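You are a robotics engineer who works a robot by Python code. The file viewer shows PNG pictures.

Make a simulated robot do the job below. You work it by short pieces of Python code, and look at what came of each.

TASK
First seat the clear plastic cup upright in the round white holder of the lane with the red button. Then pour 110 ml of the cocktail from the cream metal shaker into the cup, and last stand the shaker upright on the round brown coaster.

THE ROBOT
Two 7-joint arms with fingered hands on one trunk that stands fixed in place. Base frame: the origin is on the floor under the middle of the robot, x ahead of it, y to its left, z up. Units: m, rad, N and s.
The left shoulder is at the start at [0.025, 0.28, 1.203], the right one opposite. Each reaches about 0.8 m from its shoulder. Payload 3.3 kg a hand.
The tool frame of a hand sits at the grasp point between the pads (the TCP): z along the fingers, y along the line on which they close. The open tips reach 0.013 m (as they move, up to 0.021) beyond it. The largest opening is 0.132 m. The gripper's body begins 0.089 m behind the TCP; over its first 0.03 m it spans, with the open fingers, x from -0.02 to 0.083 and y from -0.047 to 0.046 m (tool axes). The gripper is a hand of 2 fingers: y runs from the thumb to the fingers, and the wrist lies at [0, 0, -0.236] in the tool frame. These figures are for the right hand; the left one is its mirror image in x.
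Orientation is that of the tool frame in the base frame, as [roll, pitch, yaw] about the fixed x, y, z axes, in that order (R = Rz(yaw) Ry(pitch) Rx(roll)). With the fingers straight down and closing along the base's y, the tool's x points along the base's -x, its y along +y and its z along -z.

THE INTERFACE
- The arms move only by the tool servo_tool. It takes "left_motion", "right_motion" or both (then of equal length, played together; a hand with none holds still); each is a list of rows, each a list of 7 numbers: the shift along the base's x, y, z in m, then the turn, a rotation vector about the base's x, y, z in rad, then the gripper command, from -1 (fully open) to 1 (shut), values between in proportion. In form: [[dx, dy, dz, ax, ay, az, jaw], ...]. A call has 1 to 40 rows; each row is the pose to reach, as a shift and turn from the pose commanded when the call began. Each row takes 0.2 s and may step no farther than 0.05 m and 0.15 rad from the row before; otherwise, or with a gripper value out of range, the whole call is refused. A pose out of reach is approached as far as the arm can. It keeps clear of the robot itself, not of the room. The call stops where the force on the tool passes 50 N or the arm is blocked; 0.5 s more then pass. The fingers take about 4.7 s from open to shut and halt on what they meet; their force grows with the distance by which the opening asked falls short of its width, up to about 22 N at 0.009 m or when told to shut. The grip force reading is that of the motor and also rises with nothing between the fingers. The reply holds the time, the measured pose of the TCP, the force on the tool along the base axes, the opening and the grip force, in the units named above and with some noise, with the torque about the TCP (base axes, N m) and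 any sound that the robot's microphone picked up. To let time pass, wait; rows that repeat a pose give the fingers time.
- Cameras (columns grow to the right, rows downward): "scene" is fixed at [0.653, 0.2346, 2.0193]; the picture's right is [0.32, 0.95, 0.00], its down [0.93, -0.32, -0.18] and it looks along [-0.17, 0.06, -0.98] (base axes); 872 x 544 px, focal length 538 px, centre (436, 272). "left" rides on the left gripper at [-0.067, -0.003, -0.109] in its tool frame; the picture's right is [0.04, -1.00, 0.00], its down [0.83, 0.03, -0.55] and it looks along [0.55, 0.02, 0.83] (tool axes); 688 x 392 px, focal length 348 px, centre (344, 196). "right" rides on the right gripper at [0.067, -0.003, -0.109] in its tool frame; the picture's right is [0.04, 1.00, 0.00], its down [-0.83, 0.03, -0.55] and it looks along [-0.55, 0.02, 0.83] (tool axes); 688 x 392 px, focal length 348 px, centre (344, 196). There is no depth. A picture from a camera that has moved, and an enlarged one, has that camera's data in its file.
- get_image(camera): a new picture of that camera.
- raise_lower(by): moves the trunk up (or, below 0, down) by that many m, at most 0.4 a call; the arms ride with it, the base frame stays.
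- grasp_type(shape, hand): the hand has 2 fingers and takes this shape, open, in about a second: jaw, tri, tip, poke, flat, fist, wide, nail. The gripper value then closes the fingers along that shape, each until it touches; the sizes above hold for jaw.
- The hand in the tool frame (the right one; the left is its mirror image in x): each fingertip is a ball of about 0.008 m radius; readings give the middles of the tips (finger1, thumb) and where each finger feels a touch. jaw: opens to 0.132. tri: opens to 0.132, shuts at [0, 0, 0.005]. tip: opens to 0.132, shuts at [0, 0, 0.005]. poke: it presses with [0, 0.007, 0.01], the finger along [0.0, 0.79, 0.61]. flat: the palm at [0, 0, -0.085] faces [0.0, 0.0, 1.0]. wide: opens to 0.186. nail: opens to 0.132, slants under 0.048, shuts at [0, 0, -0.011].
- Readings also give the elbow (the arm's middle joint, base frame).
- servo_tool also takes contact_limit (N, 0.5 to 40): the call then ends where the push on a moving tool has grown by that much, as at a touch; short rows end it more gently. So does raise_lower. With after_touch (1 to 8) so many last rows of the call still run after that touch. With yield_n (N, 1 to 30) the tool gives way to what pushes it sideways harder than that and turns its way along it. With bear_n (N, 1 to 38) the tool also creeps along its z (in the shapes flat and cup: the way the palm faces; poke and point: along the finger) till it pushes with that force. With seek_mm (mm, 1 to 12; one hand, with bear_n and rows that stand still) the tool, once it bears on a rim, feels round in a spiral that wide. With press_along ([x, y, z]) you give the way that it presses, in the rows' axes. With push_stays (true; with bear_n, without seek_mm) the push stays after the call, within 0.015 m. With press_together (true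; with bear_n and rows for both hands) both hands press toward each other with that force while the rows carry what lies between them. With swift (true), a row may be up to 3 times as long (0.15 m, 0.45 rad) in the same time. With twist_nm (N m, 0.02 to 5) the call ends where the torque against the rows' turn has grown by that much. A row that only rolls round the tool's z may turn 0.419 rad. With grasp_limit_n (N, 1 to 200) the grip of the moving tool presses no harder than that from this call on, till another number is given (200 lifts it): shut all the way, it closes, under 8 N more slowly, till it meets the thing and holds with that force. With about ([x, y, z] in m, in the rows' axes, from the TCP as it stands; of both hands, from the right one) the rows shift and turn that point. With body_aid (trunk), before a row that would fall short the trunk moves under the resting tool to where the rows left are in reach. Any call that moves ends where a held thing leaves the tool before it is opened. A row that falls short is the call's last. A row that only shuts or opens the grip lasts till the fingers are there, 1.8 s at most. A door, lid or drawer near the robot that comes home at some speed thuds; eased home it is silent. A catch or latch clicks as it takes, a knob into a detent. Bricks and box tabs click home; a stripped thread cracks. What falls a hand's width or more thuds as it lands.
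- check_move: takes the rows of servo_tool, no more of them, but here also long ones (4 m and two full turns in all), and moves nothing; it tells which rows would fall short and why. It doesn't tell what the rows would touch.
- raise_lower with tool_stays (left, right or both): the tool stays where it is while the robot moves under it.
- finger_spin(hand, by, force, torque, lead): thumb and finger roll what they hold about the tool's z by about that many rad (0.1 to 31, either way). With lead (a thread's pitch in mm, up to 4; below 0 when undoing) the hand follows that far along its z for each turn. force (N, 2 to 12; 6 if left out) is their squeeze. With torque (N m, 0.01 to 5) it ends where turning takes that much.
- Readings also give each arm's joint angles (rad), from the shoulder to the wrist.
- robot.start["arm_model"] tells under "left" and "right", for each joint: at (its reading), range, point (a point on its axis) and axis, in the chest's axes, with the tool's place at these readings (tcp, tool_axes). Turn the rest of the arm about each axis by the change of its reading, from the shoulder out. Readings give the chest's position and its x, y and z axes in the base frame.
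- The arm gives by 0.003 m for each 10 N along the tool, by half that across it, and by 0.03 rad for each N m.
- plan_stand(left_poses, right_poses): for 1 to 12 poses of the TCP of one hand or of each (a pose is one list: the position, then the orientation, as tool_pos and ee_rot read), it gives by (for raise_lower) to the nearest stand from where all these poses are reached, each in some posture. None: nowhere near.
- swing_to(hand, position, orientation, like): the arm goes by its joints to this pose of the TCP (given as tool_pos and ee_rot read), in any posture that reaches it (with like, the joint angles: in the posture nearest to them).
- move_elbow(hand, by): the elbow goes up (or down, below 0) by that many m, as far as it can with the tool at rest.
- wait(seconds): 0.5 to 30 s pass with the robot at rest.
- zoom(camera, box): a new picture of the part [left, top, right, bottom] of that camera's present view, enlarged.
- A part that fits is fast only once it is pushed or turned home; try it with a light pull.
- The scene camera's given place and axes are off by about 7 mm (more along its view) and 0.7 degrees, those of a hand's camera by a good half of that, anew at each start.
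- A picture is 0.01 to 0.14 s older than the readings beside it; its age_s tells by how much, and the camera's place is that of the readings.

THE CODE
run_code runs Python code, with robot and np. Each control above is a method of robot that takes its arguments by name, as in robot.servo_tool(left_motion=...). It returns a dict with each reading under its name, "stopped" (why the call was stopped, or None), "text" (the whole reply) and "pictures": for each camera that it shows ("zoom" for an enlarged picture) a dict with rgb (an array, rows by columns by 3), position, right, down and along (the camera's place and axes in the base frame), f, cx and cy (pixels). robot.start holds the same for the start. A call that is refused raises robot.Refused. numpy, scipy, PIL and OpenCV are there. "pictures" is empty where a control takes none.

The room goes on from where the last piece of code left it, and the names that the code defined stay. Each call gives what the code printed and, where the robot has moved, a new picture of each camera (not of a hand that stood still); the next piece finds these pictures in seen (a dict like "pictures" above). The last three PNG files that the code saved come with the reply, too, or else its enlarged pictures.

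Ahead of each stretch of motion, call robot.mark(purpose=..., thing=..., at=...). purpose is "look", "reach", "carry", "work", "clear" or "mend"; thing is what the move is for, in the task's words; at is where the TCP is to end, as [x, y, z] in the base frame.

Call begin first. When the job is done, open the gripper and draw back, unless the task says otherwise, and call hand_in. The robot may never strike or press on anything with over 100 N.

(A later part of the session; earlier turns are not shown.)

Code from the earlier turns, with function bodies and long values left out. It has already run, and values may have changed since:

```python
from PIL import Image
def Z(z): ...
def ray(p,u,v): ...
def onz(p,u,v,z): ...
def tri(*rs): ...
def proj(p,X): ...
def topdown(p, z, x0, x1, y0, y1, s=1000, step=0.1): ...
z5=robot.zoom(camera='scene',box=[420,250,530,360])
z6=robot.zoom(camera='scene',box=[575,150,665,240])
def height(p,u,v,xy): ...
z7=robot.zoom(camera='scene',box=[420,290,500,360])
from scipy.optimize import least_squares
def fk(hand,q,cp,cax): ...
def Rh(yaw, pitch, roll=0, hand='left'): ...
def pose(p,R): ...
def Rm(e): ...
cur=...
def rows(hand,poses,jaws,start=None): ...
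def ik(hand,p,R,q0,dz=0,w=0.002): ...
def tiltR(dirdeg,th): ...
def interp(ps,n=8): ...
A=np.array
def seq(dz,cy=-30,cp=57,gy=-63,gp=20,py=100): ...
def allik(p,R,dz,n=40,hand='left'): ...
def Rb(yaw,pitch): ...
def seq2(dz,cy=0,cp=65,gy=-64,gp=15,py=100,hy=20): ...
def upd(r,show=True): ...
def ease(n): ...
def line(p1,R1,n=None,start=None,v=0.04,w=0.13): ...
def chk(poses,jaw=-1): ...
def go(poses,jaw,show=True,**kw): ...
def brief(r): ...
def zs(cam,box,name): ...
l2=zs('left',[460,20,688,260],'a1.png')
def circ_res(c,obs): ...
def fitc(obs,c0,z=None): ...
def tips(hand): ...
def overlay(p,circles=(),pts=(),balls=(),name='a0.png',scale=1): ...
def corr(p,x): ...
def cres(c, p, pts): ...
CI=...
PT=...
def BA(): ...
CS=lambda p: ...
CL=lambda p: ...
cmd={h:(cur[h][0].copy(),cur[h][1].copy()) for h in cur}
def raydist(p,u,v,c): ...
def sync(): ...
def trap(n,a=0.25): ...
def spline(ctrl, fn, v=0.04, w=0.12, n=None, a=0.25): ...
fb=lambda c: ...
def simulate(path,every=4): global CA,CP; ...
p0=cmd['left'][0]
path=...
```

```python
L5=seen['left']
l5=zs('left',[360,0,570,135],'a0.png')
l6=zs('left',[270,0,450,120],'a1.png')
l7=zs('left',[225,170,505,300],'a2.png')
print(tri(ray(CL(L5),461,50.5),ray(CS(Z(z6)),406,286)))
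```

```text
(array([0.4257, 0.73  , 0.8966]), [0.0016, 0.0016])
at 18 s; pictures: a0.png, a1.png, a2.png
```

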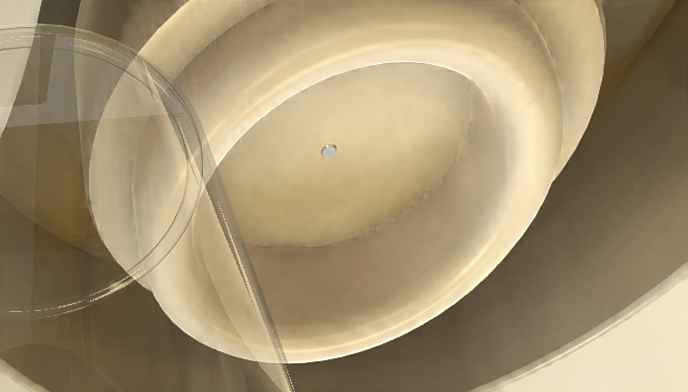

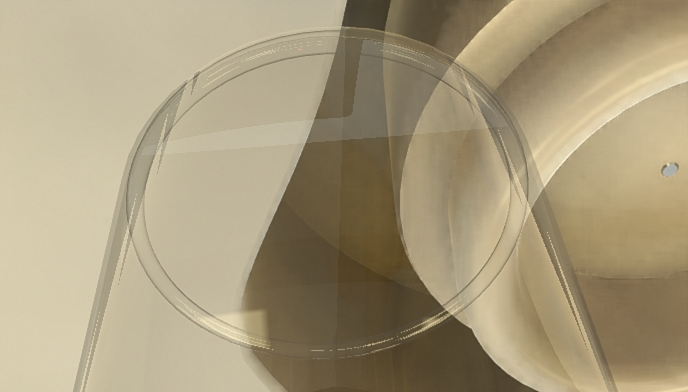

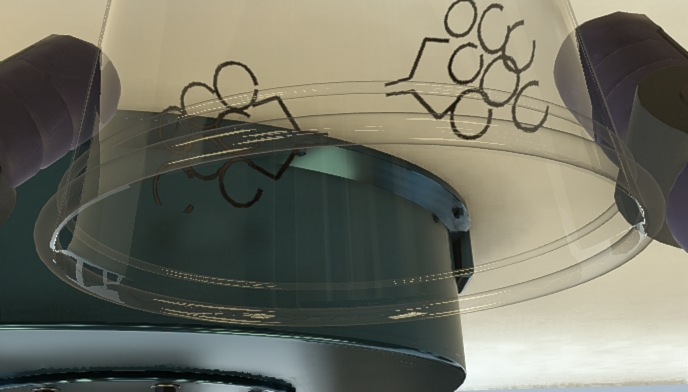

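```python
PT['dot']=([0.4257,0.73,0.897],[('l',l5,(329,151)),('s',Z(z6),(406,286))])
CI['hfloor']=([0.4257,0.73,0.897,0.03],[('l',l5,[(471,110),(440,187),(360,235),(280,247)]),('s',Z(z6),[(491,290),(405,205),(466,228),(345,228)])])
CI['houter']=([0.4257,0.73,0.9,0.055],[('l',l5,[(90,165),(606,30),(150,25),(580,135)]),('s',Z(z6),[(255,280),(563,290),(400,138),(415,432)])])
CAL=BA()
def fitr(p,pts,c0,r_):
    s=least_squares(lambda c:cres(np.r_[c,r_],p,pts),c0,x_scale=0.01);return s.x,np.abs(s.fun).max()
tp,tR=cur['left']
b,e=fitr(CL(l6),[(126,200),(528,185),(328,29),(325,358)],tp-[0,0,0.064],0.0275);print('bottom',b-tp,e)
t,e=fitr(CL(l7),[(33,235),(667,213),(350,326),(350,113)],tp+[0,0,0.024],0.0414);print('rim',t-tp,e)
d=CAL['dot']
overlay(CL(l5),[[d[0],d[1],d[2],0.03],[d[0],d[1],0.92,0.04]],name='a0.png')
overlay(CS(Z(z6)),[[d[0],d[1],d[2],0.03],[d[0],d[1],0.92,0.04]],name='a1.png')
```

```text
rim [0.3816 0.2468 1.0086 0.0413] [0.0005 0.0006 0.001  0.0002]
bot [0.3813 0.2465 0.9218 0.0275] [0.0007 0.0007 0.0015 0.0003]
coaster [0.7216 0.0166 0.9248 0.0499] [0.0015 0.0012 0.002  0.0003]
rim2 [0.4277 0.214  1.01   0.0412] [0.0006 0.0006 0.0008 0.0002]
bot2 [0.4276 0.2143 0.9217 0.0276] [0.0007 0.0006 0.001  0.0002]
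hfloor [0.4243 0.7283 0.902  0.0293] [0.0009 0.0019 0.0021 0.0008]
houter [0.4244 0.7289 0.8996 0.0555] [0.0008 0.0017 0.0021 0.0005]
red [0.2639 0.3438 0.9281] [0.0011 0.0013 0.0029]
purple [0.0611 0.5458 0.9184] [0.0036 0.0032 0.0064]
blk_b [0.5492 0.2774 0.9248] [0.0026 0.0011 0.0029]
blk_t [0.5611 0.2711 1.0436] [0.0028 0.0011 0.0019]
tab [0.5113 0.3746 1.1816] [0.0011 0.0011 0.0015]
dot [0.4249 0.7274 0.901 ] [0.001  0.0023 0.0027]
{'s': array([-0.0001, -0.0009,  0.0017,  0.0063,  0.0046, -0.0033]), 'l': array([-0.0032, -0.0036,  0.0035,  0.0033,  0.0009, -0.0023]), 'r': array([ 0.0026,  0.0019, -0.0013, -0.0011,  0.0052, -0.0003])} max res 2.5925275968515766 rms 0.5900166112391708
bottom [-0.002   0.0048 -0.0642] 0.003511181106416009
rim [-0.0021  0.0056  0.0227] 0.011898740007738998
at 18 s; pictures: a0.png, a1.png
```

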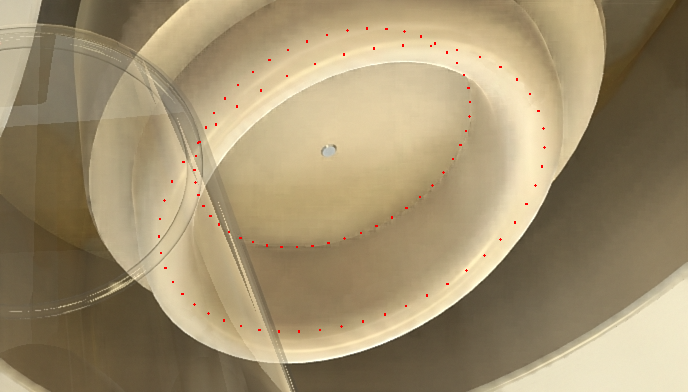

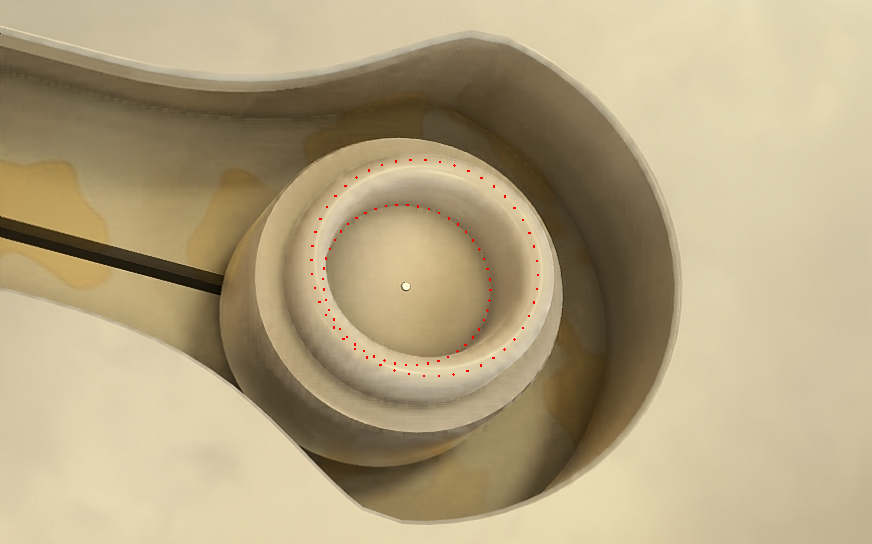

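```python
sync();p0=cmd['left'][0]
T=A([0.4251,0.7227])
path=spline([[*p0,45,60],[0.428,0.705,1.03,33,60],[T[0],T[1],1.025,30,60],[T[0],T[1],1.0,30,60],[T[0],T[1],0.982,30,60]],fb,v=0.025,w=0.12,a=0.35)
print(len(path))
robot.mark(purpose='carry',thing='clear plastic cup',at=[float(T[0]),float(T[1]),0.965])
if chk(path,1):
    r=go(path,1);sync()
    if not r['stopped'] and np.linalg.norm(cur['left'][0][:2]-T)<0.004:
        z0=cur['left'][0][2]
        r=go([(A([T[0],T[1],z]),Rb(30,60)) for z in np.linspace(z0,0.960,9)[1:]],1,contact_limit=2.5)
```

```text
9
every row is in reach
left fingertips at the last pose, as now bent (base frame): [[0.446, 0.69, 0.978], [0.406, 0.761, 0.978]]
t: 19.9
left_tool_pos: [0.4253, 0.7244, 0.9837]
left_ee_rot: [3.136, -0.53, 0.527]
left_contact_force: [-0.8, 0.1, 0.0]
left_torque: [-0.01, 0.01, 0.02]
left_width: 0.0655
left_grasp_force: 4.3
left_shape: jaw
left_fingertips: [[0.0003, 0.0381, 0.0054], [0.0003, -0.044, 0.0051]]
left_touch: [[0.0, 0.0322, 0.0034], [-0.0002, -0.0376, 0.0023]]
left_joint angles: [2.564, 1.208, -2.368, 0.956, -1.293, 0.093, 0.197]
left_elbow: [0.1176, 0.5446, 1.1947]
left joints allow a turn about the tool's z of: [3.142, -2.967]
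trunk travel left (down, up): [-0.394, 0.367]
chest position: [0.0142, 0.0039, 1.1127]
chest axes: [[0.9983, -0.0002, -0.058], [0.0, 1.0, -0.0031], [0.058, 0.0031, 0.9983]]
t: 21.9
left_tool_pos: [0.4246, 0.7197, 0.9593]
left_ee_rot: [3.141, -0.522, 0.524]
left_contact_force: [0.8, 1.0, 0.9]
left_torque: [-0.01, -0.02, 0.0]
left_width: 0.0642
left_grasp_force: 3.7
left_shape: jaw
left_fingertips: [[0.0, 0.036, 0.0049], [0.0003, -0.044, 0.0051]]
left_touch: [[-0.0002, 0.0301, 0.0046], [0.0007, -0.0369, 0.0018]]
left_joint angles: [2.529, 1.257, -2.353, 1.037, -1.262, 0.047, 0.237]
left_elbow: [0.1152, 0.5517, 1.185]
left joints allow a turn about the tool's z of: [3.316, -2.967]
trunk travel left (down, up): [-0.394, 0.367]
chest position: [0.0141, 0.0039, 1.1127]
chest axes: [[0.9983, -0.0002, -0.058], [0.0, 1.0, -0.0031], [0.058, 0.0031, 0.9983]]
at 22 s; pictures: scene, left
```

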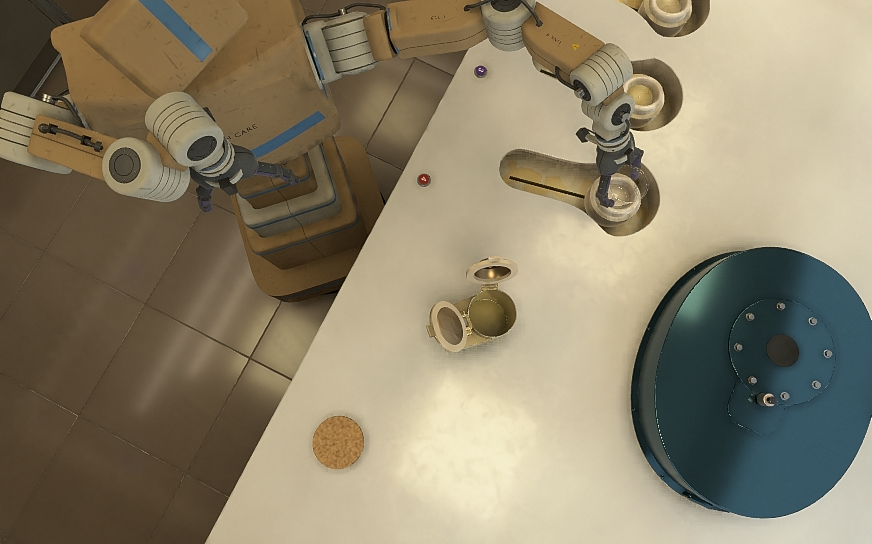

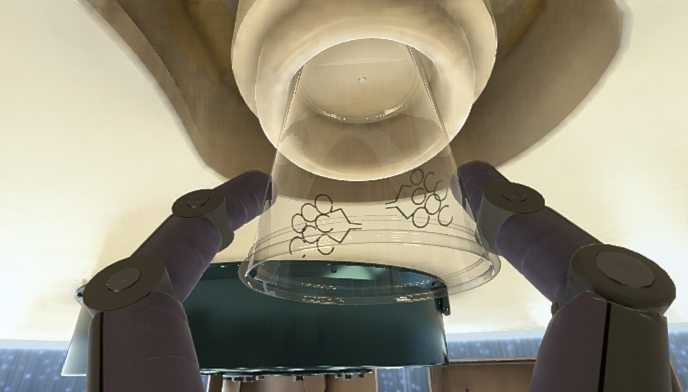

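```python
L6=seen['left']
l8=zs('left',[260,20,470,150],'a0.png')
z5b=Z(robot.zoom(camera='scene',box=[420,250,530,360]))
rim_s=[(403,312),(644,310),(523,192),(525,432),(610,226),(440,228),(608,398)]
CI['can']=([0.59,0.36,1.08,0.042],[('s',Z(z5),rim_s),('l',l2,[(592,331),(620,320),(645,312)])])
CI['canb']=([0.59,0.36,0.921,0.04],[('l',l2,[(490,60),(520,42),(570,31),(600,34)])]) if False else None
del CI['canb']
CAL=BA()
c=CAL['can']
for uv in [(612,42),(650,97),(686,155)]: print('sil',raydist(CL(l2),*uv,c))
for uv in [(349,140),(485,60),(520,42),(570,31),(600,34)]: X=onz(CL(l2),*uv,0.921);print(X,np.linalg.norm(X[:2]-c[:2]))
print('blk top',height(CL(l2),581,247,onz(CL(l2),485,60,0.921)))
def onx(p,u,v,x):
    o,d=ray(p,u,v);return o+d*(x-o[0])/d[0]
print('plate',onx(CL(l2),610,235,0.548),onx(CL(l2),650,300,0.548))
for uv in [(382,115),(550,42),(470,444),(688,383)]: print(uv,onz(CS(Z(z7)),*uv,1.043))
liq=[(490,243),(540,258),(578,297),(592,340),(583,392),(440,255),(418,271)]
for zz in (0.96,0.97,0.98,0.99,1.0):
    s=least_squares(lambda k:cres(A([k[0],k[1],zz,k[2]]),CS(Z(z5)),liq),[c[0],c[1],0.04],x_scale=0.01);print(zz,s.x)
overlay(CS(z5b),[c],name='a1.png')
```

```text
rim [0.3816 0.2468 1.0086 0.0413] [0.0005 0.0006 0.001  0.0002]
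bot [0.3813 0.2465 0.9218 0.0275] [0.0007 0.0007 0.0015 0.0003]
coaster [0.7215 0.0166 0.9249 0.0499] [0.0015 0.0012 0.002  0.0003]
rim2 [0.4277 0.214  1.01   0.0412] [0.0006 0.0006 0.0008 0.0002]
bot2 [0.4276 0.2143 0.9217 0.0276] [0.0007 0.0006 0.001  0.0002]
hfloor [0.4243 0.7282 0.902  0.0293] [0.0009 0.0019 0.0021 0.0008]
houter [0.4244 0.7289 0.8996 0.0555] [0.0008 0.0017 0.0021 0.0005]
can [0.5892 0.3661 1.0779 0.0426] [0.0009 0.0009 0.001  0.0003]
red [0.2639 0.3438 0.9281] [0.0011 0.0013 0.0029]
purple [0.0611 0.5458 0.9185] [0.0036 0.0032 0.0064]
blk_b [0.5492 0.2774 0.9248] [0.0026 0.0011 0.0029]
blk_t [0.5612 0.2712 1.0436] [0.0028 0.0011 0.0019]
tab [0.5112 0.3746 1.1816] [0.0011 0.0011 0.0015]
dot [0.4249 0.7274 0.901 ] [0.001  0.0023 0.0027]
{'s': array([-0.0001, -0.0009,  0.0017,  0.0063,  0.0046, -0.0033]), 'l': array([-0.0032, -0.0036,  0.0034,  0.0032,  0.001 , -0.0024]), 'r': array([ 0.0026,  0.0019, -0.0013, -0.0011,  0.0052, -0.0003])} max res 2.5952531069165308 rms 0.6031406141890561
sil (np.float64(0.04165870761455333), np.float64(0.9210806755779715))
sil (np.float64(0.04092135488449134), np.float64(0.9626501405859267))
sil (np.float64(0.039168551980397176), np.float64(0.9995300372342167))
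[0.5535 0.2766 0.921 ] 0.09638687921865732
[0.5474 0.3547 0.921 ] 0.0433988758221828
[0.5478 0.3711 0.921 ] 0.041769512532366576
[0.558  0.3916 0.921 ] 0.04032892228177624
[0.5705 0.4028 0.921 ] 0.04118263468980346
blk top [0.5474 0.3534 1.0433]
plate [0.548  0.3639 1.042 ] [0.548  0.3646 1.0735]
(382, 115) [0.55   0.3072 1.043 ]
(550, 42) [0.5462 0.3503 1.043 ]
(470, 444) [0.6288 0.3017 1.043 ]
(688, 383) [0.6316 0.3542 1.043 ]
0.96 [0.5902 0.3645 0.0411]
0.97 [0.5908 0.3633 0.0407]
0.98 [0.5914 0.3621 0.0403]
0.99 [0.592  0.3608 0.04  ]
1.0 [0.5925 0.3596 0.0396]
at 22 s; pictures: a0.png, a1.png
```

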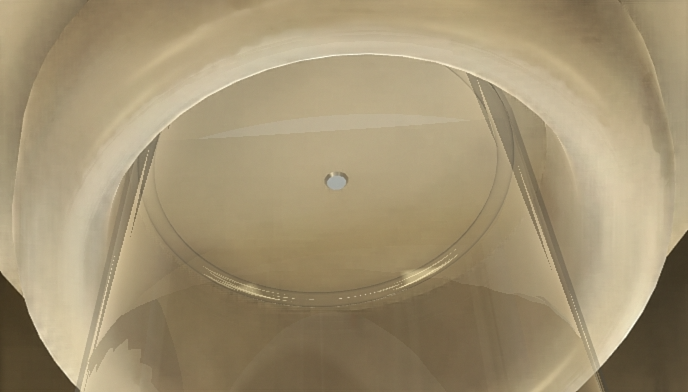

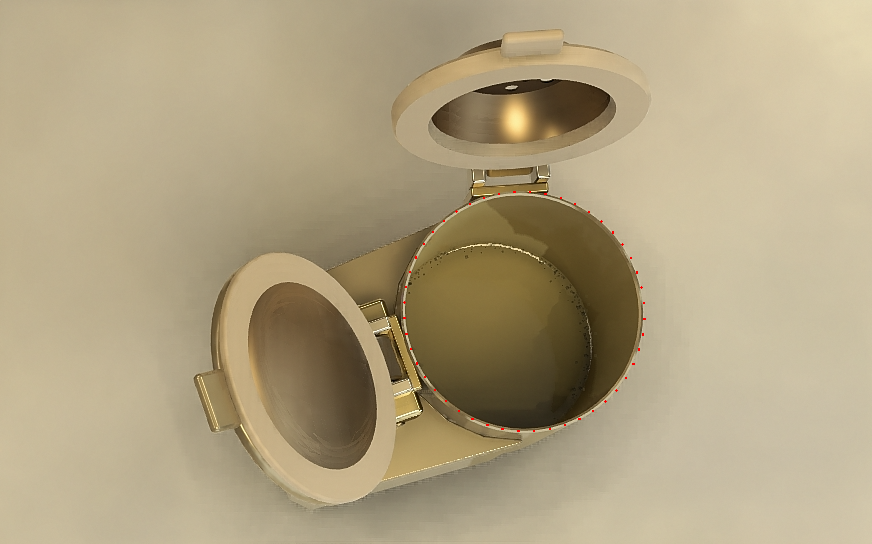

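```python
CUP=A([0.4245,0.728,0.901]);CAN=A([0.589,0.366,0.921])
def handpts(p,R,op=0.075):
    pts=[([0,s*op,0.005],0.009) for s in (1,-1)]+[([0,s*0.06,-0.05],0.014) for s in (1,-1)]+[([-0.07,0,-0.115],0.02),([0,0.025,-0.11],0.024),([0,-0.025,-0.11],0.024),([0,0,-0.17],0.04),([0,0,-0.236],0.055)]
    return [(p+R@A(a),r_) for a,r_ in pts]
def dcyl(X,c,r_,h):
    dr=np.linalg.norm(X[:2]-c[:2])-r_;dz_=X[2]-(c[2]+h)
    return np.hypot(max(dr,0),max(dz_,0)) if (dr>0 or dz_>0) else max(dr,dz_)
sync();p0=cmd['left'][0]
G=A([0.5894,0.350,1.006]);gy,gp=-67,15
PRE=A([0.549,0.44,1.028])
path=spline([[*p0,30,60],[p0[0],p0[1],1.0,30,59],[p0[0]+0.005,p0[1]-0.005,1.055,26,52],[0.51,0.62,1.07,-10,33],[0.54,0.50,1.045,-48,20],[*PRE,-60,15]],fb,v=0.04,w=0.135)
print(len(path));simulate(path,2)
print([round(min(dcyl(X,CUP,0.0414,0.09)-r_ for X,r_ in handpts(p,R,0.062)),3) for p,R in path])
print([round(min(dcyl(X,CAN,0.043,0.16)-r_ for X,r_ in handpts(p,R)),3) for p,R in path])
chk(path+line(G,Rb(gy,gp),n=5,start=path[-1]))
```

```text
23
0 [0.425 0.72  0.96 ] [ 2.51  1.25 -2.35  1.02 -1.24  0.06  0.24] 0.0 elb [0.117 0.553 1.184] wr [0.322 0.661 1.165]
2 [0.425 0.719 0.982] [ 2.56  1.23 -2.35  1.   -1.28  0.06  0.22] 0.0 elb [0.117 0.55  1.193] wr [0.32  0.659 1.185]
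4 [0.432 0.711 1.028] [ 2.68  1.24 -2.32  1.05 -1.33  0.03  0.15] 0.0 elb [0.104 0.551 1.201] wr [0.308 0.651 1.22 ]
6 [0.453 0.686 1.053] [ 2.76  1.32 -2.28  1.17 -1.29  0.03  0.04] 0.0 elb [0.087 0.559 1.188] wr [0.298 0.643 1.226]
8 [0.476 0.656 1.061] [ 2.76  1.38 -2.26  1.23 -1.19  0.13 -0.09] 0.0 elb [0.08  0.564 1.172] wr [0.298 0.643 1.216]
10 [0.496 0.623 1.062] [ 2.71  1.41 -2.26  1.24 -1.06  0.3  -0.21] 0.0 elb [0.08  0.566 1.163] wr [0.305 0.648 1.199]
12 [0.512 0.588 1.059] [ 2.6   1.4  -2.27  1.2  -0.9   0.53 -0.3 ] 0.0 elb [0.087 0.565 1.161] wr [0.32  0.656 1.179]
14 [0.525 0.551 1.054] [ 2.43  1.34 -2.27  1.13 -0.69  0.79 -0.32] 0.0 elb [0.105 0.561 1.161] wr [0.343 0.661 1.157]
16 [0.535 0.511 1.046] [ 2.18  1.27 -2.19  1.02 -0.45  1.03 -0.29] 0.0 elb [0.134 0.553 1.155] wr [0.375 0.661 1.133]
18 [0.544 0.47  1.036] [ 1.92  1.16 -2.02  0.89 -0.29  1.22 -0.27] 0.0 elb [0.168 0.54  1.14 ] wr [0.41  0.651 1.108]
20 [0.548 0.445 1.029] [ 1.79  1.09 -1.92  0.8  -0.23  1.32 -0.27] 0.0 elb [0.189 0.529 1.128] wr [0.431 0.64  1.092]
22 [0.549 0.44  1.028] [ 1.77  1.08 -1.91  0.78 -0.22  1.34 -0.27] 0.0 elb [0.193 0.526 1.125] wr [0.435 0.638 1.089]
[np.float64(0.004), np.float64(0.004), np.float64(0.004), np.float64(0.005), np.float64(0.024), np.float64(0.04), np.float64(0.049), np.float64(0.055), np.float64(0.059), np.float64(0.066), np.float64(0.077), np.float64(0.077), np.float64(0.071), np.float64(0.066), np.float64(0.064), np.float64(0.065), np.float64(0.072), np.float64(0.079), np.float64(0.067), np.float64(0.06), np.float64(0.056), np.float64(0.055), np.float64(0.055)]
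[np.float64(0.264), np.float64(0.264), np.float64(0.263), np.float64(0.26), np.float64(0.252), np.float64(0.238), np.float64(0.221), np.float64(0.204), np.float64(0.187), np.float64(0.171), np.float64(0.156), np.float64(0.141), np.float64(0.127), np.float64(0.114), np.float64(0.103), np.float64(0.092), np.float64(0.081), np.float64(0.072), np.float64(0.065), np.float64(0.059), np.float64(0.057), np.float64(0.056), np.float64(0.056)]
every row is in reach
left fingertips at the last pose, as now bent (base frame): [[0.559, 0.332, 1.004], [0.632, 0.363, 1.005]]
at 22 s; pictures: scene
```

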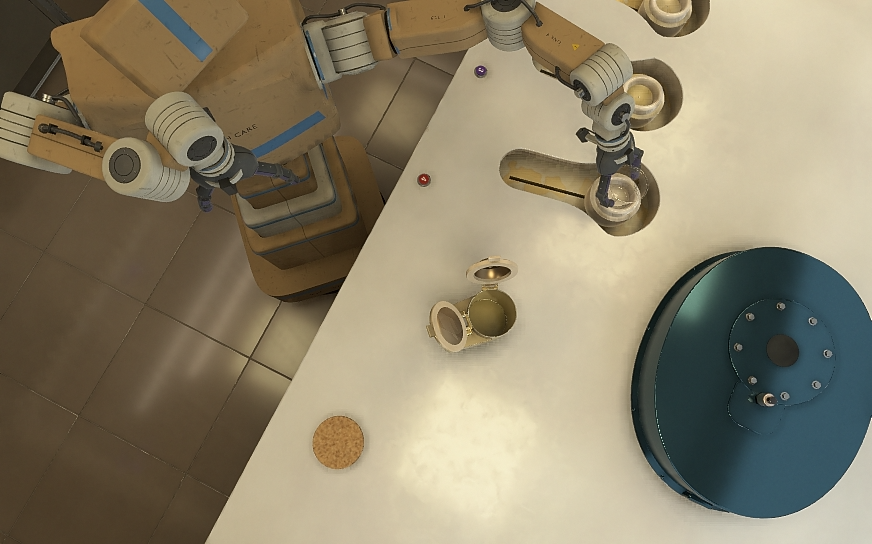

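```python
robot.mark(purpose='clear',thing='clear plastic cup',at=[float(a) for a in p0])
r=go([cmd['left']],-0.65,show=False);print(r['left_width'],r['left_fingertips'])
if r['left_width']>0.098:
    robot.mark(purpose='reach',thing='cream metal shaker',at=[float(a) for a in G])
    r=go(path,-1,grasp_limit_n=200)
```

```text
0.1052 [[0.0, 0.0621, 0.0052], [0.0002, -0.0634, 0.0054]]
t: 28.5
left_tool_pos: [0.5502, 0.4412, 1.0273]
left_ee_rot: [-3.132, -1.304, -1.059]
left_contact_force: [0.3, 0.2, -0.2]
left_torque: [-0.01, -0.02, -0.03]
left_width: 0.1307
left_grasp_force: 0.0
left_shape: jaw
left_fingertips: [[0.0004, 0.0737, 0.005], [0.0003, -0.074, 0.0052]]
left_joint angles: [1.794, 1.073, -1.883, 0.777, -0.379, 1.335, -0.396]
left_elbow: [0.1936, 0.5249, 1.1304]
left joints allow a turn about the tool's z of: [3.665, -3.84]
trunk travel left (down, up): [-0.394, 0.367]
chest position: [0.0157, 0.002, 1.1119]
chest axes: [[0.9983, -0.0002, -0.0585], [0.0, 1.0, -0.0028], [0.0585, 0.0028, 0.9983]]
at 29 s; pictures: scene, left
```

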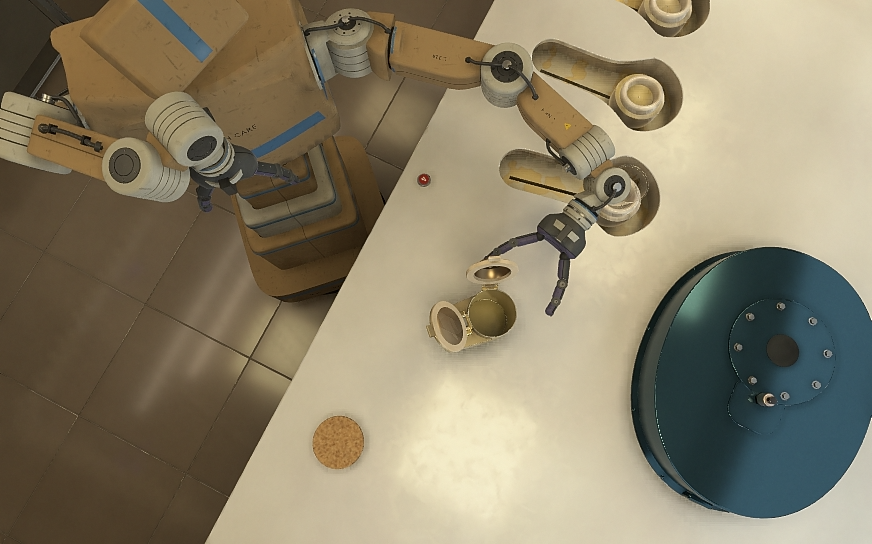

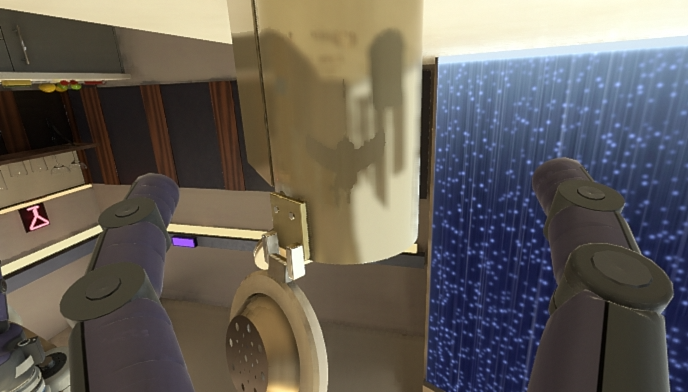

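```python
L7=seen['left']
l9=Z(robot.zoom(camera='left',box=[220,140,440,290]))
c=CAL['can']
overlay(CL(l9),[c,[c[0],c[1],1.043,0.042]],name='a0.png',scale=1.5)
s4=Z(robot.zoom(camera='scene',box=[575,145,665,235]))
overlay(CS(s4),[[CUP[0],CUP[1],0.989,0.0413]],name='a1.png')
for uv in [(424,5),(421,120),(417,240),(254,5),(262,120)]: print(raydist(CL(L7),*uv,c))
print(robot.get_image(camera='left')['text'])
```

```text
(np.float64(0.041844434303781305), np.float64(0.954438340654927))
(np.float64(0.04200487358207976), np.float64(1.010511984838413))
(np.float64(0.041692375796559655), np.float64(1.0824298066751352))
(np.float64(0.04422288106238258), np.float64(0.951359102497597))
(np.float64(0.04643070549256009), np.float64(1.0069839576973982))
taken
at 29 s; pictures: a0.png, a1.png
```

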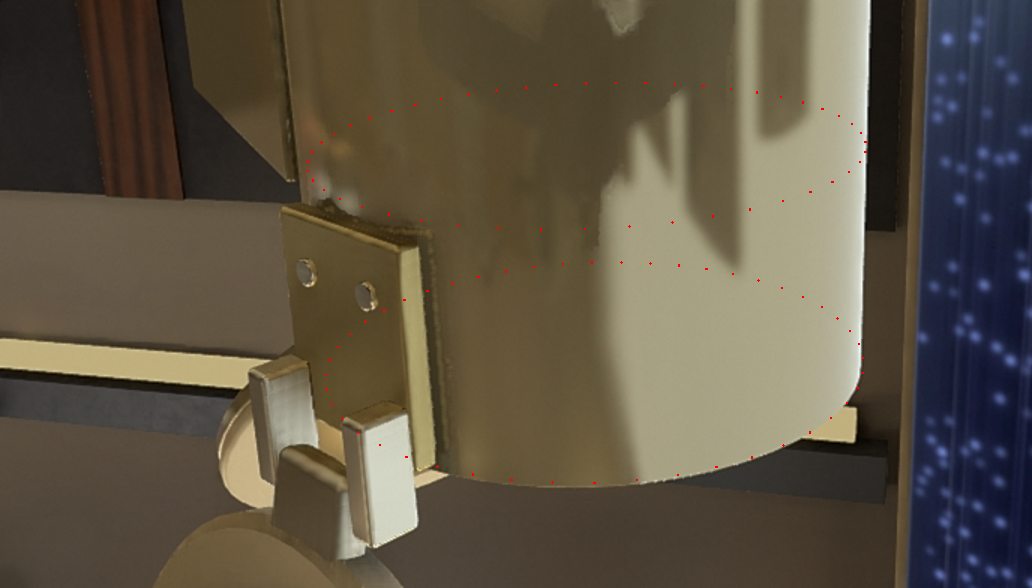

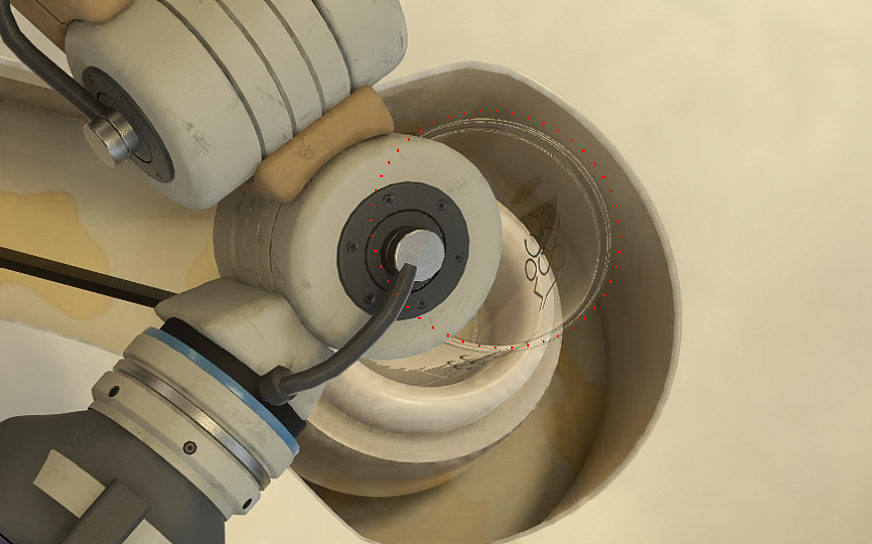

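```python
sync();p0=cmd['left'][0]
path=spline([[*p0,-60.5,15],[0.567,0.403,1.010,-65,15],[*G,gy,gp]],fb,v=0.02,a=0.35)
print(len(path))
if chk(path): r=go(path,-1)
s5=zs('scene',[430,235,570,365],'a0.png')
```

```text
8
every row is in reach
left fingertips at the last pose, as now bent (base frame): [[0.523, 0.316, 1.005], [0.659, 0.374, 1.005]]
t: 31.3
left_tool_pos: [0.5876, 0.3498, 1.0057]
left_ee_rot: [3.123, -1.312, -1.144]
left_contact_force: [0.2, 0.1, 0.3]
left_torque: [-0.03, -0.03, 0.05]
left_width: 0.1307
left_grasp_force: 0.1
left_shape: jaw
left_fingertips: [[0.0004, 0.0737, 0.005], [0.0003, -0.074, 0.0052]]
left_joint angles: [1.667, 0.878, -1.775, 0.737, -0.332, 1.281, -0.374]
left_elbow: [0.2379, 0.4881, 1.1145]
left joints allow a turn about the tool's z of: [3.491, -3.84]
trunk travel left (down, up): [-0.394, 0.367]
chest position: [0.0159, 0.0017, 1.1119]
chest axes: [[0.9983, -0.0002, -0.0587], [0.0, 1.0, -0.0026], [0.0587, 0.0026, 0.9983]]
at 31 s; pictures: scene, left, a0.png
```

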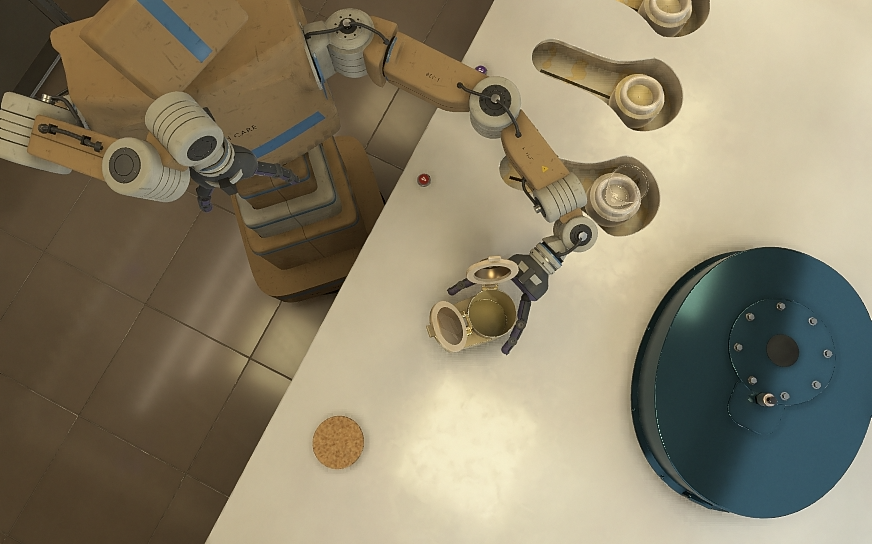

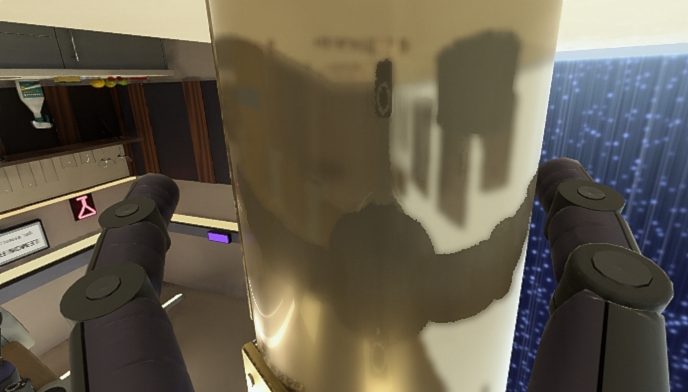

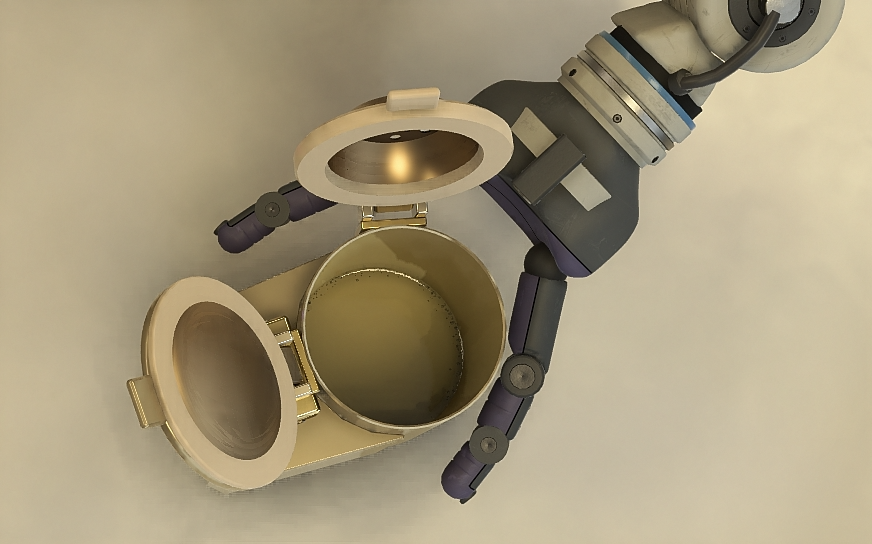

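```python
cup_empty=zs('scene',[575,145,665,235],'a1.png')
sync()
r=go([(cmd['left'][0]+A([0.001,0,0]),cmd['left'][1])]*5,1,grasp_limit_n=200)
s6=zs('scene',[430,235,570,365],'a0.png')
```

```text
t: 34.2
left_tool_pos: [0.588, 0.3492, 1.0054]
left_ee_rot: [3.129, -1.309, -1.159]
left_contact_force: [0.7, 1.4, 1.1]
left_mean force: [0.52, 1.14, 0.11]
left_torque: [-0.07, 0.11, -0.05]
left_width: 0.0879
left_grasp_force: 22.0
left_shape: jaw
left_fingertips: [[-0.0003, 0.0513, 0.0054], [-0.0002, -0.0508, 0.0051]]
left_touch: [[-0.0001, 0.0478, 0.007], [0.0007, -0.0484, -0.0187]]
left_joint angles: [1.67, 0.859, -1.789, 0.707, -0.325, 1.304, -0.372]
left_elbow: [0.2426, 0.4833, 1.1156]
left joints allow a turn about the tool's z of: [3.491, -3.84]
trunk travel left (down, up): [-0.394, 0.367]
chest position: [0.0162, 0.002, 1.1119]
chest axes: [[0.9983, -0.0001, -0.059], [0.0, 1.0, -0.0027], [0.059, 0.0027, 0.9983]]
at 34 s; pictures: scene, left, a1.png, a0.png
```

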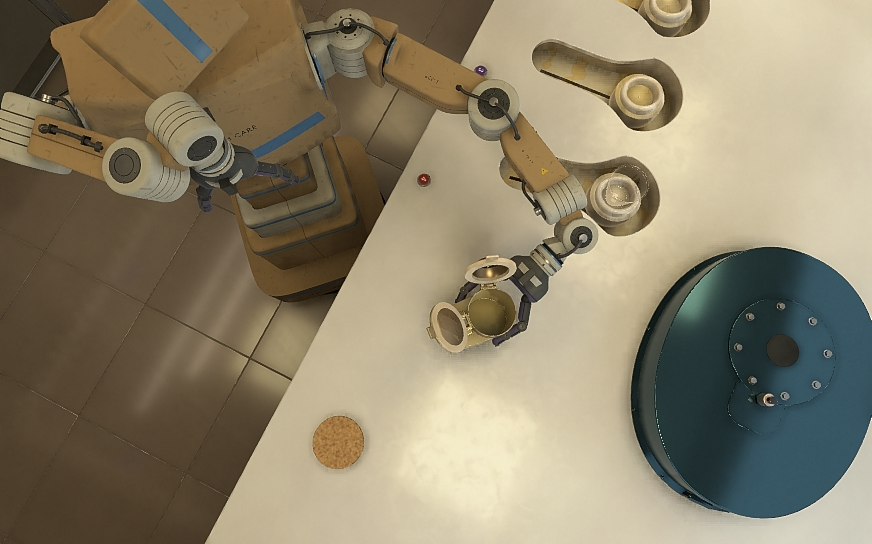

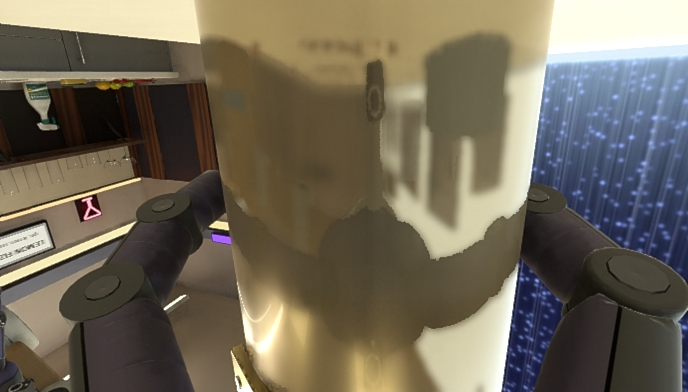

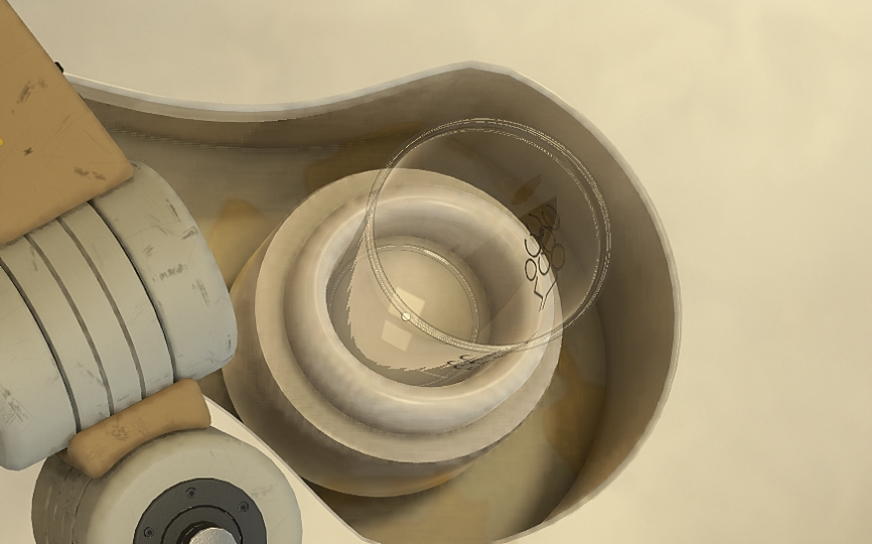

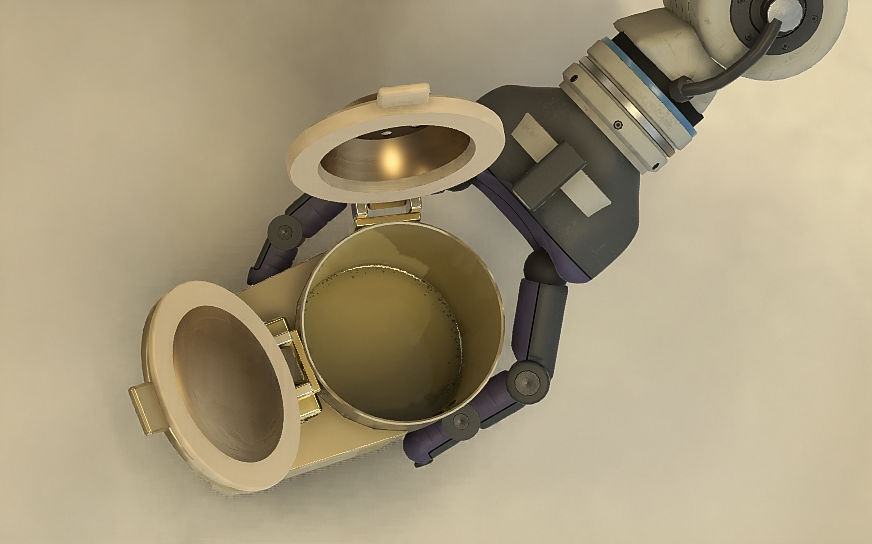

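```python
L8=seen['left'];poseG=cur['left']
sync();p0,R0=cmd['left']
robot.mark(purpose='carry',thing='cream metal shaker',at=[0.52,0.73,1.04])
path=line(p0+[0,0.004,0.035],R0,n=6)
r=go(path+[path[-1]]*10,1)
s7=zs('scene',[430,235,570,365],'a0.png')
```

```text
t: 37.5
left_tool_pos: [0.5902, 0.354, 1.0403]
left_ee_rot: [-3.14, -1.316, -1.173]
left_contact_force: [-0.6, -0.1, -5.7]
left_mean force: [0.2, 0.18, -6.07]
left_torque: [0.06, 0.03, 0.03]
left_width: 0.0851
left_grasp_force: 21.9
left_shape: jaw
left_fingertips: [[-0.0004, 0.0498, 0.0042], [0.0004, -0.0495, 0.0051]]
left_touch: [[0.0002, 0.0447, 0.0066], [-0.0002, -0.0463, -0.0171]]
left_joint angles: [1.756, 0.857, -1.824, 0.689, -0.349, 1.335, -0.337]
left_elbow: [0.2397, 0.4823, 1.134]
left joints allow a turn about the tool's z of: [3.491, -3.665]
trunk travel left (down, up): [-0.394, 0.367]
chest position: [0.017, 0.0025, 1.1115]
chest axes: [[0.9982, -0.0002, -0.0594], [0.0, 1.0, -0.0029], [0.0594, 0.0029, 0.9982]]
at 38 s; pictures: scene, left, a0.png
```

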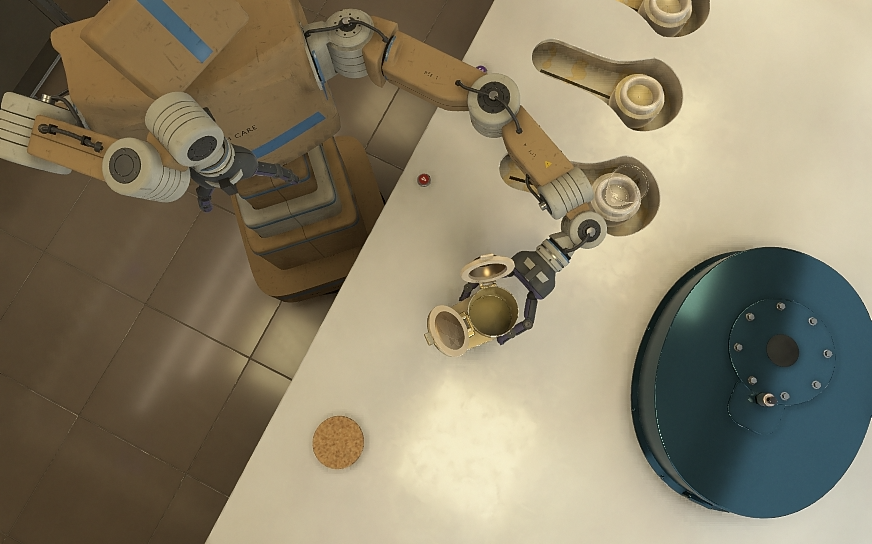

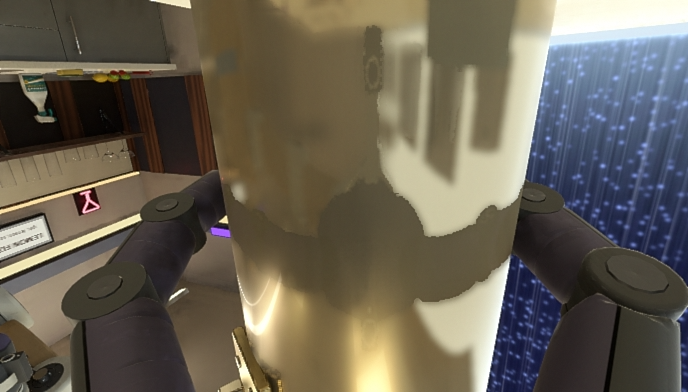

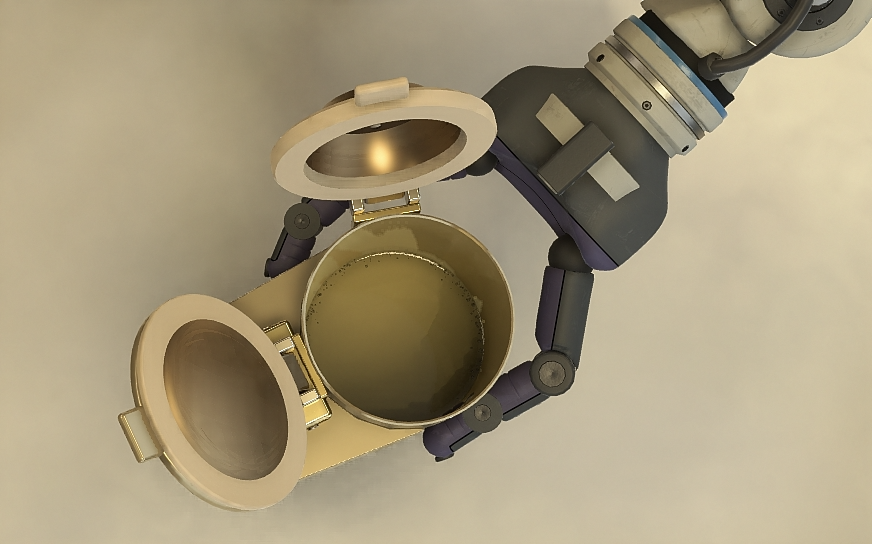

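```python
from scipy.ndimage import map_coordinates, gaussian_filter
L9=seen['left'];poseL=cur['left']
def edge_pts(img,guess,normal,w=6,sm=1.0):
    g=gaussian_filter(img.astype(float),(sm,sm,0));out=[]
    for p,n in zip(guess,normal):
        n=A(n,float);n/=np.linalg.norm(n);t=A([-n[1],n[0]]);s=np.arange(-w,w+.01,0.25)
        prof=0
        for k in (-1,0,1):
            q=A(p)[None]+s[:,None]*n+k*t
            prof=prof+np.stack([map_coordinates(g[...,c],[q[:,1]-.5,q[:,0]-.5],order=1,mode='nearest') for c in range(3)],-1)
        d=np.linalg.norm(prof[4:]-prof[:-4],axis=1);i=d.argmax()
        out.append(A(p)+s[i+2]*n)
    return A(out)
def sil(p,l,r_,vl=(50,70,90,110,130,150,260,280,300),vr=(70,90,110,130,150,170,270,300,330,360,385),w=6):
    gl=[(np.interp(v,[0,392],l),v) for v in vl];gr=[(np.interp(v,[0,392],r_),v) for v in vr]
    return edge_pts(p['rgb'],gl+gr,[(1,0)]*(len(gl)+len(gr)),w)
def ring(p,c,r_,angs,w=8):
    a=np.radians(angs);n=np.stack([np.cos(a),np.sin(a)],-1)
    return edge_pts(p['rgb'],A(c)+r_*n,n,w)
def frame(ax):
    ax=A(ax)/np.linalg.norm(ax);e1=np.cross(ax,[0.1,0.9,0.2]);e1/=np.linalg.norm(e1);return ax,e1,np.cross(ax,e1)
def cres3(c,ax,r_,p,pts):
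    out=[]
    def f(u,v):
        o,d=ray(p,u,v);X=o+d*np.dot(c-o,ax)/np.dot(d,ax);return np.linalg.norm(X-c)-r_
    for u,v in pts:
        e=f(u,v);out.append(e/np.hypot(f(u+.5,v)-f(u-.5,v),f(u,v+.5)-f(u,v-.5)))
    return out
RCAN=0.0424
def fitcan(pl,sp,ps_,rp,c0,ax0,riv=None):
    ax0,e1,e2=frame(ax0)
    def un(x):
        ax=ax0+x[3]*e1+x[4]*e2;return x[:3],ax/np.linalg.norm(ax)
    def f(x):
        c,ax=un(x);r=[]
        for u,v in sp:
            o,d=ray(pl,u,v);n=np.cross(d,ax);n/=np.linalg.norm(n);r.append((abs(np.dot(o-c,n))-RCAN)/0.0003)
        r+=list(A(cres3(c,ax,RCAN,ps_,rp))/3)
        r.append(np.dot(c-c0,ax)/0.002)
        return A(r)
    s=least_squares(f,np.r_[c0,0,0],x_scale=0.01,loss='soft_l1');c,ax=un(s.x)
    return c,ax,np.round(s.fun,1)
c0=A(CAL['can'][:3])
sp8=sil(L8,(194,253),(553,505));sp9=sil(L9,(190,258),(556,496))
c,ax,res=fitcan(CL(L8),sp8,CS(s6),[(301,324),(506,324),(403,221),(404,426)],c0,[0,0,1]);print(c,ax,res);print('tool',poseG[1].T@(c-poseG[0]),poseG[1].T@ax)
c,ax,res=fitcan(CL(L9),sp9,CS(s7),[(302,320),(514,320),(408,214),(408,426)],c0+[0,0,0.035],[0,0,1]);print(c,ax,res);print('tool',poseL[1].T@(c-poseL[0]),poseL[1].T@ax)
```

```text
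[0.5883 0.3654 1.0783] [0.0007 0.0016 1.    ] [-0.5  0.2  0.2  0.3 -0.3  0.3  0.   0.1 -0.6  0.1  0.  -0.1 -0.2  0.1
  0.  -0.2  0.   0.2  0.1 -0.2  0.5  0.3  1.   0.   0.2]
tool [ 0.0666 -0.0064 -0.0332] [ 0.9656  0.002  -0.26  ]
[0.59   0.3666 1.1123] [ 0.0146 -0.0427  0.999 ] [-0.2  0.2 -0.2 -0.4 -0.2  0.2  0.2  0.6  0.2  0.6  0.1  0.3 -0.  -0.6
 -0.4 -1.3 -1.1  5.2  2.   0.3  3.3 -2.9 -0.   1.  -0.3]
tool [ 0.0667 -0.0047 -0.0295] [ 0.9781  0.0028 -0.2083]
at 38 s; pictures: none, as the robot has not moved
```

```python
r=upd(robot.wait(seconds=3),False);brief(r)
L10=robot.get_image(camera='left')['pictures']['left']
s8=zs('scene',[430,235,570,365],'a0.png')
sp10=sil(L10,(190,258),(556,496),vr=(70,90,110,130,150,170,270,300))
c,ax,res=fitcan(CL(L10),sp10,CS(s8),[(302,320),(514,320),(408,214),(408,426)],c0+[0,0,0.035],[0,0,1]);print(c,ax,res);print('tool',cur['left'][1].T@(c-cur['left'][0]),cur['left'][1].T@ax)
Image.fromarray(np.vstack([L9['rgb'],L10['rgb']])).save('a1.png')
```

```text
t: 40.5
left_tool_pos: [0.5902, 0.354, 1.0403]
left_ee_rot: [-3.14, -1.316, -1.173]
left_contact_force: [0.9, 0.0, -6.4]
left_mean force: [0.02, 0.04, -5.95]
left_torque: [0.07, -0.05, -0.01]
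left_width: 0.0851
left_grasp_force: 22.2
left_shape: jaw
left_fingertips: [[-0.0004, 0.0498, 0.0042], [0.0004, -0.0495, 0.0051]]
left_touch: [[-0.0008, 0.0448, 0.0072], [-0.0001, -0.0472, -0.0173]]
left_joint angles: [1.756, 0.857, -1.822, 0.689, -0.349, 1.335, -0.337]
left_elbow: [0.2397, 0.4823, 1.134]
trunk travel left (down, up): [-0.394, 0.367]
chest position: [0.017, 0.0025, 1.1115]
chest axes: [[0.9982, -0.0002, -0.0594], [0.0, 1.0, -0.0029], [0.0594, 0.0029, 0.9982]]
[0.5898 0.3649 1.1125] [ 0.0132 -0.0599  0.9981] [-0.5  0.4 -0.  -0.3 -0.1  0.3  0.1  0.5 -0.  -0.1 -0.3  0.1 -0.1 -0.3
  0.1  0.5  1.2  1.9 -1.6  0.2  0.5 -0.2]
tool [ 0.0673 -0.0039 -0.028 ] [ 0.9811  0.0107 -0.1932]
at 41 s; pictures: scene, a0.png, a1.png
```

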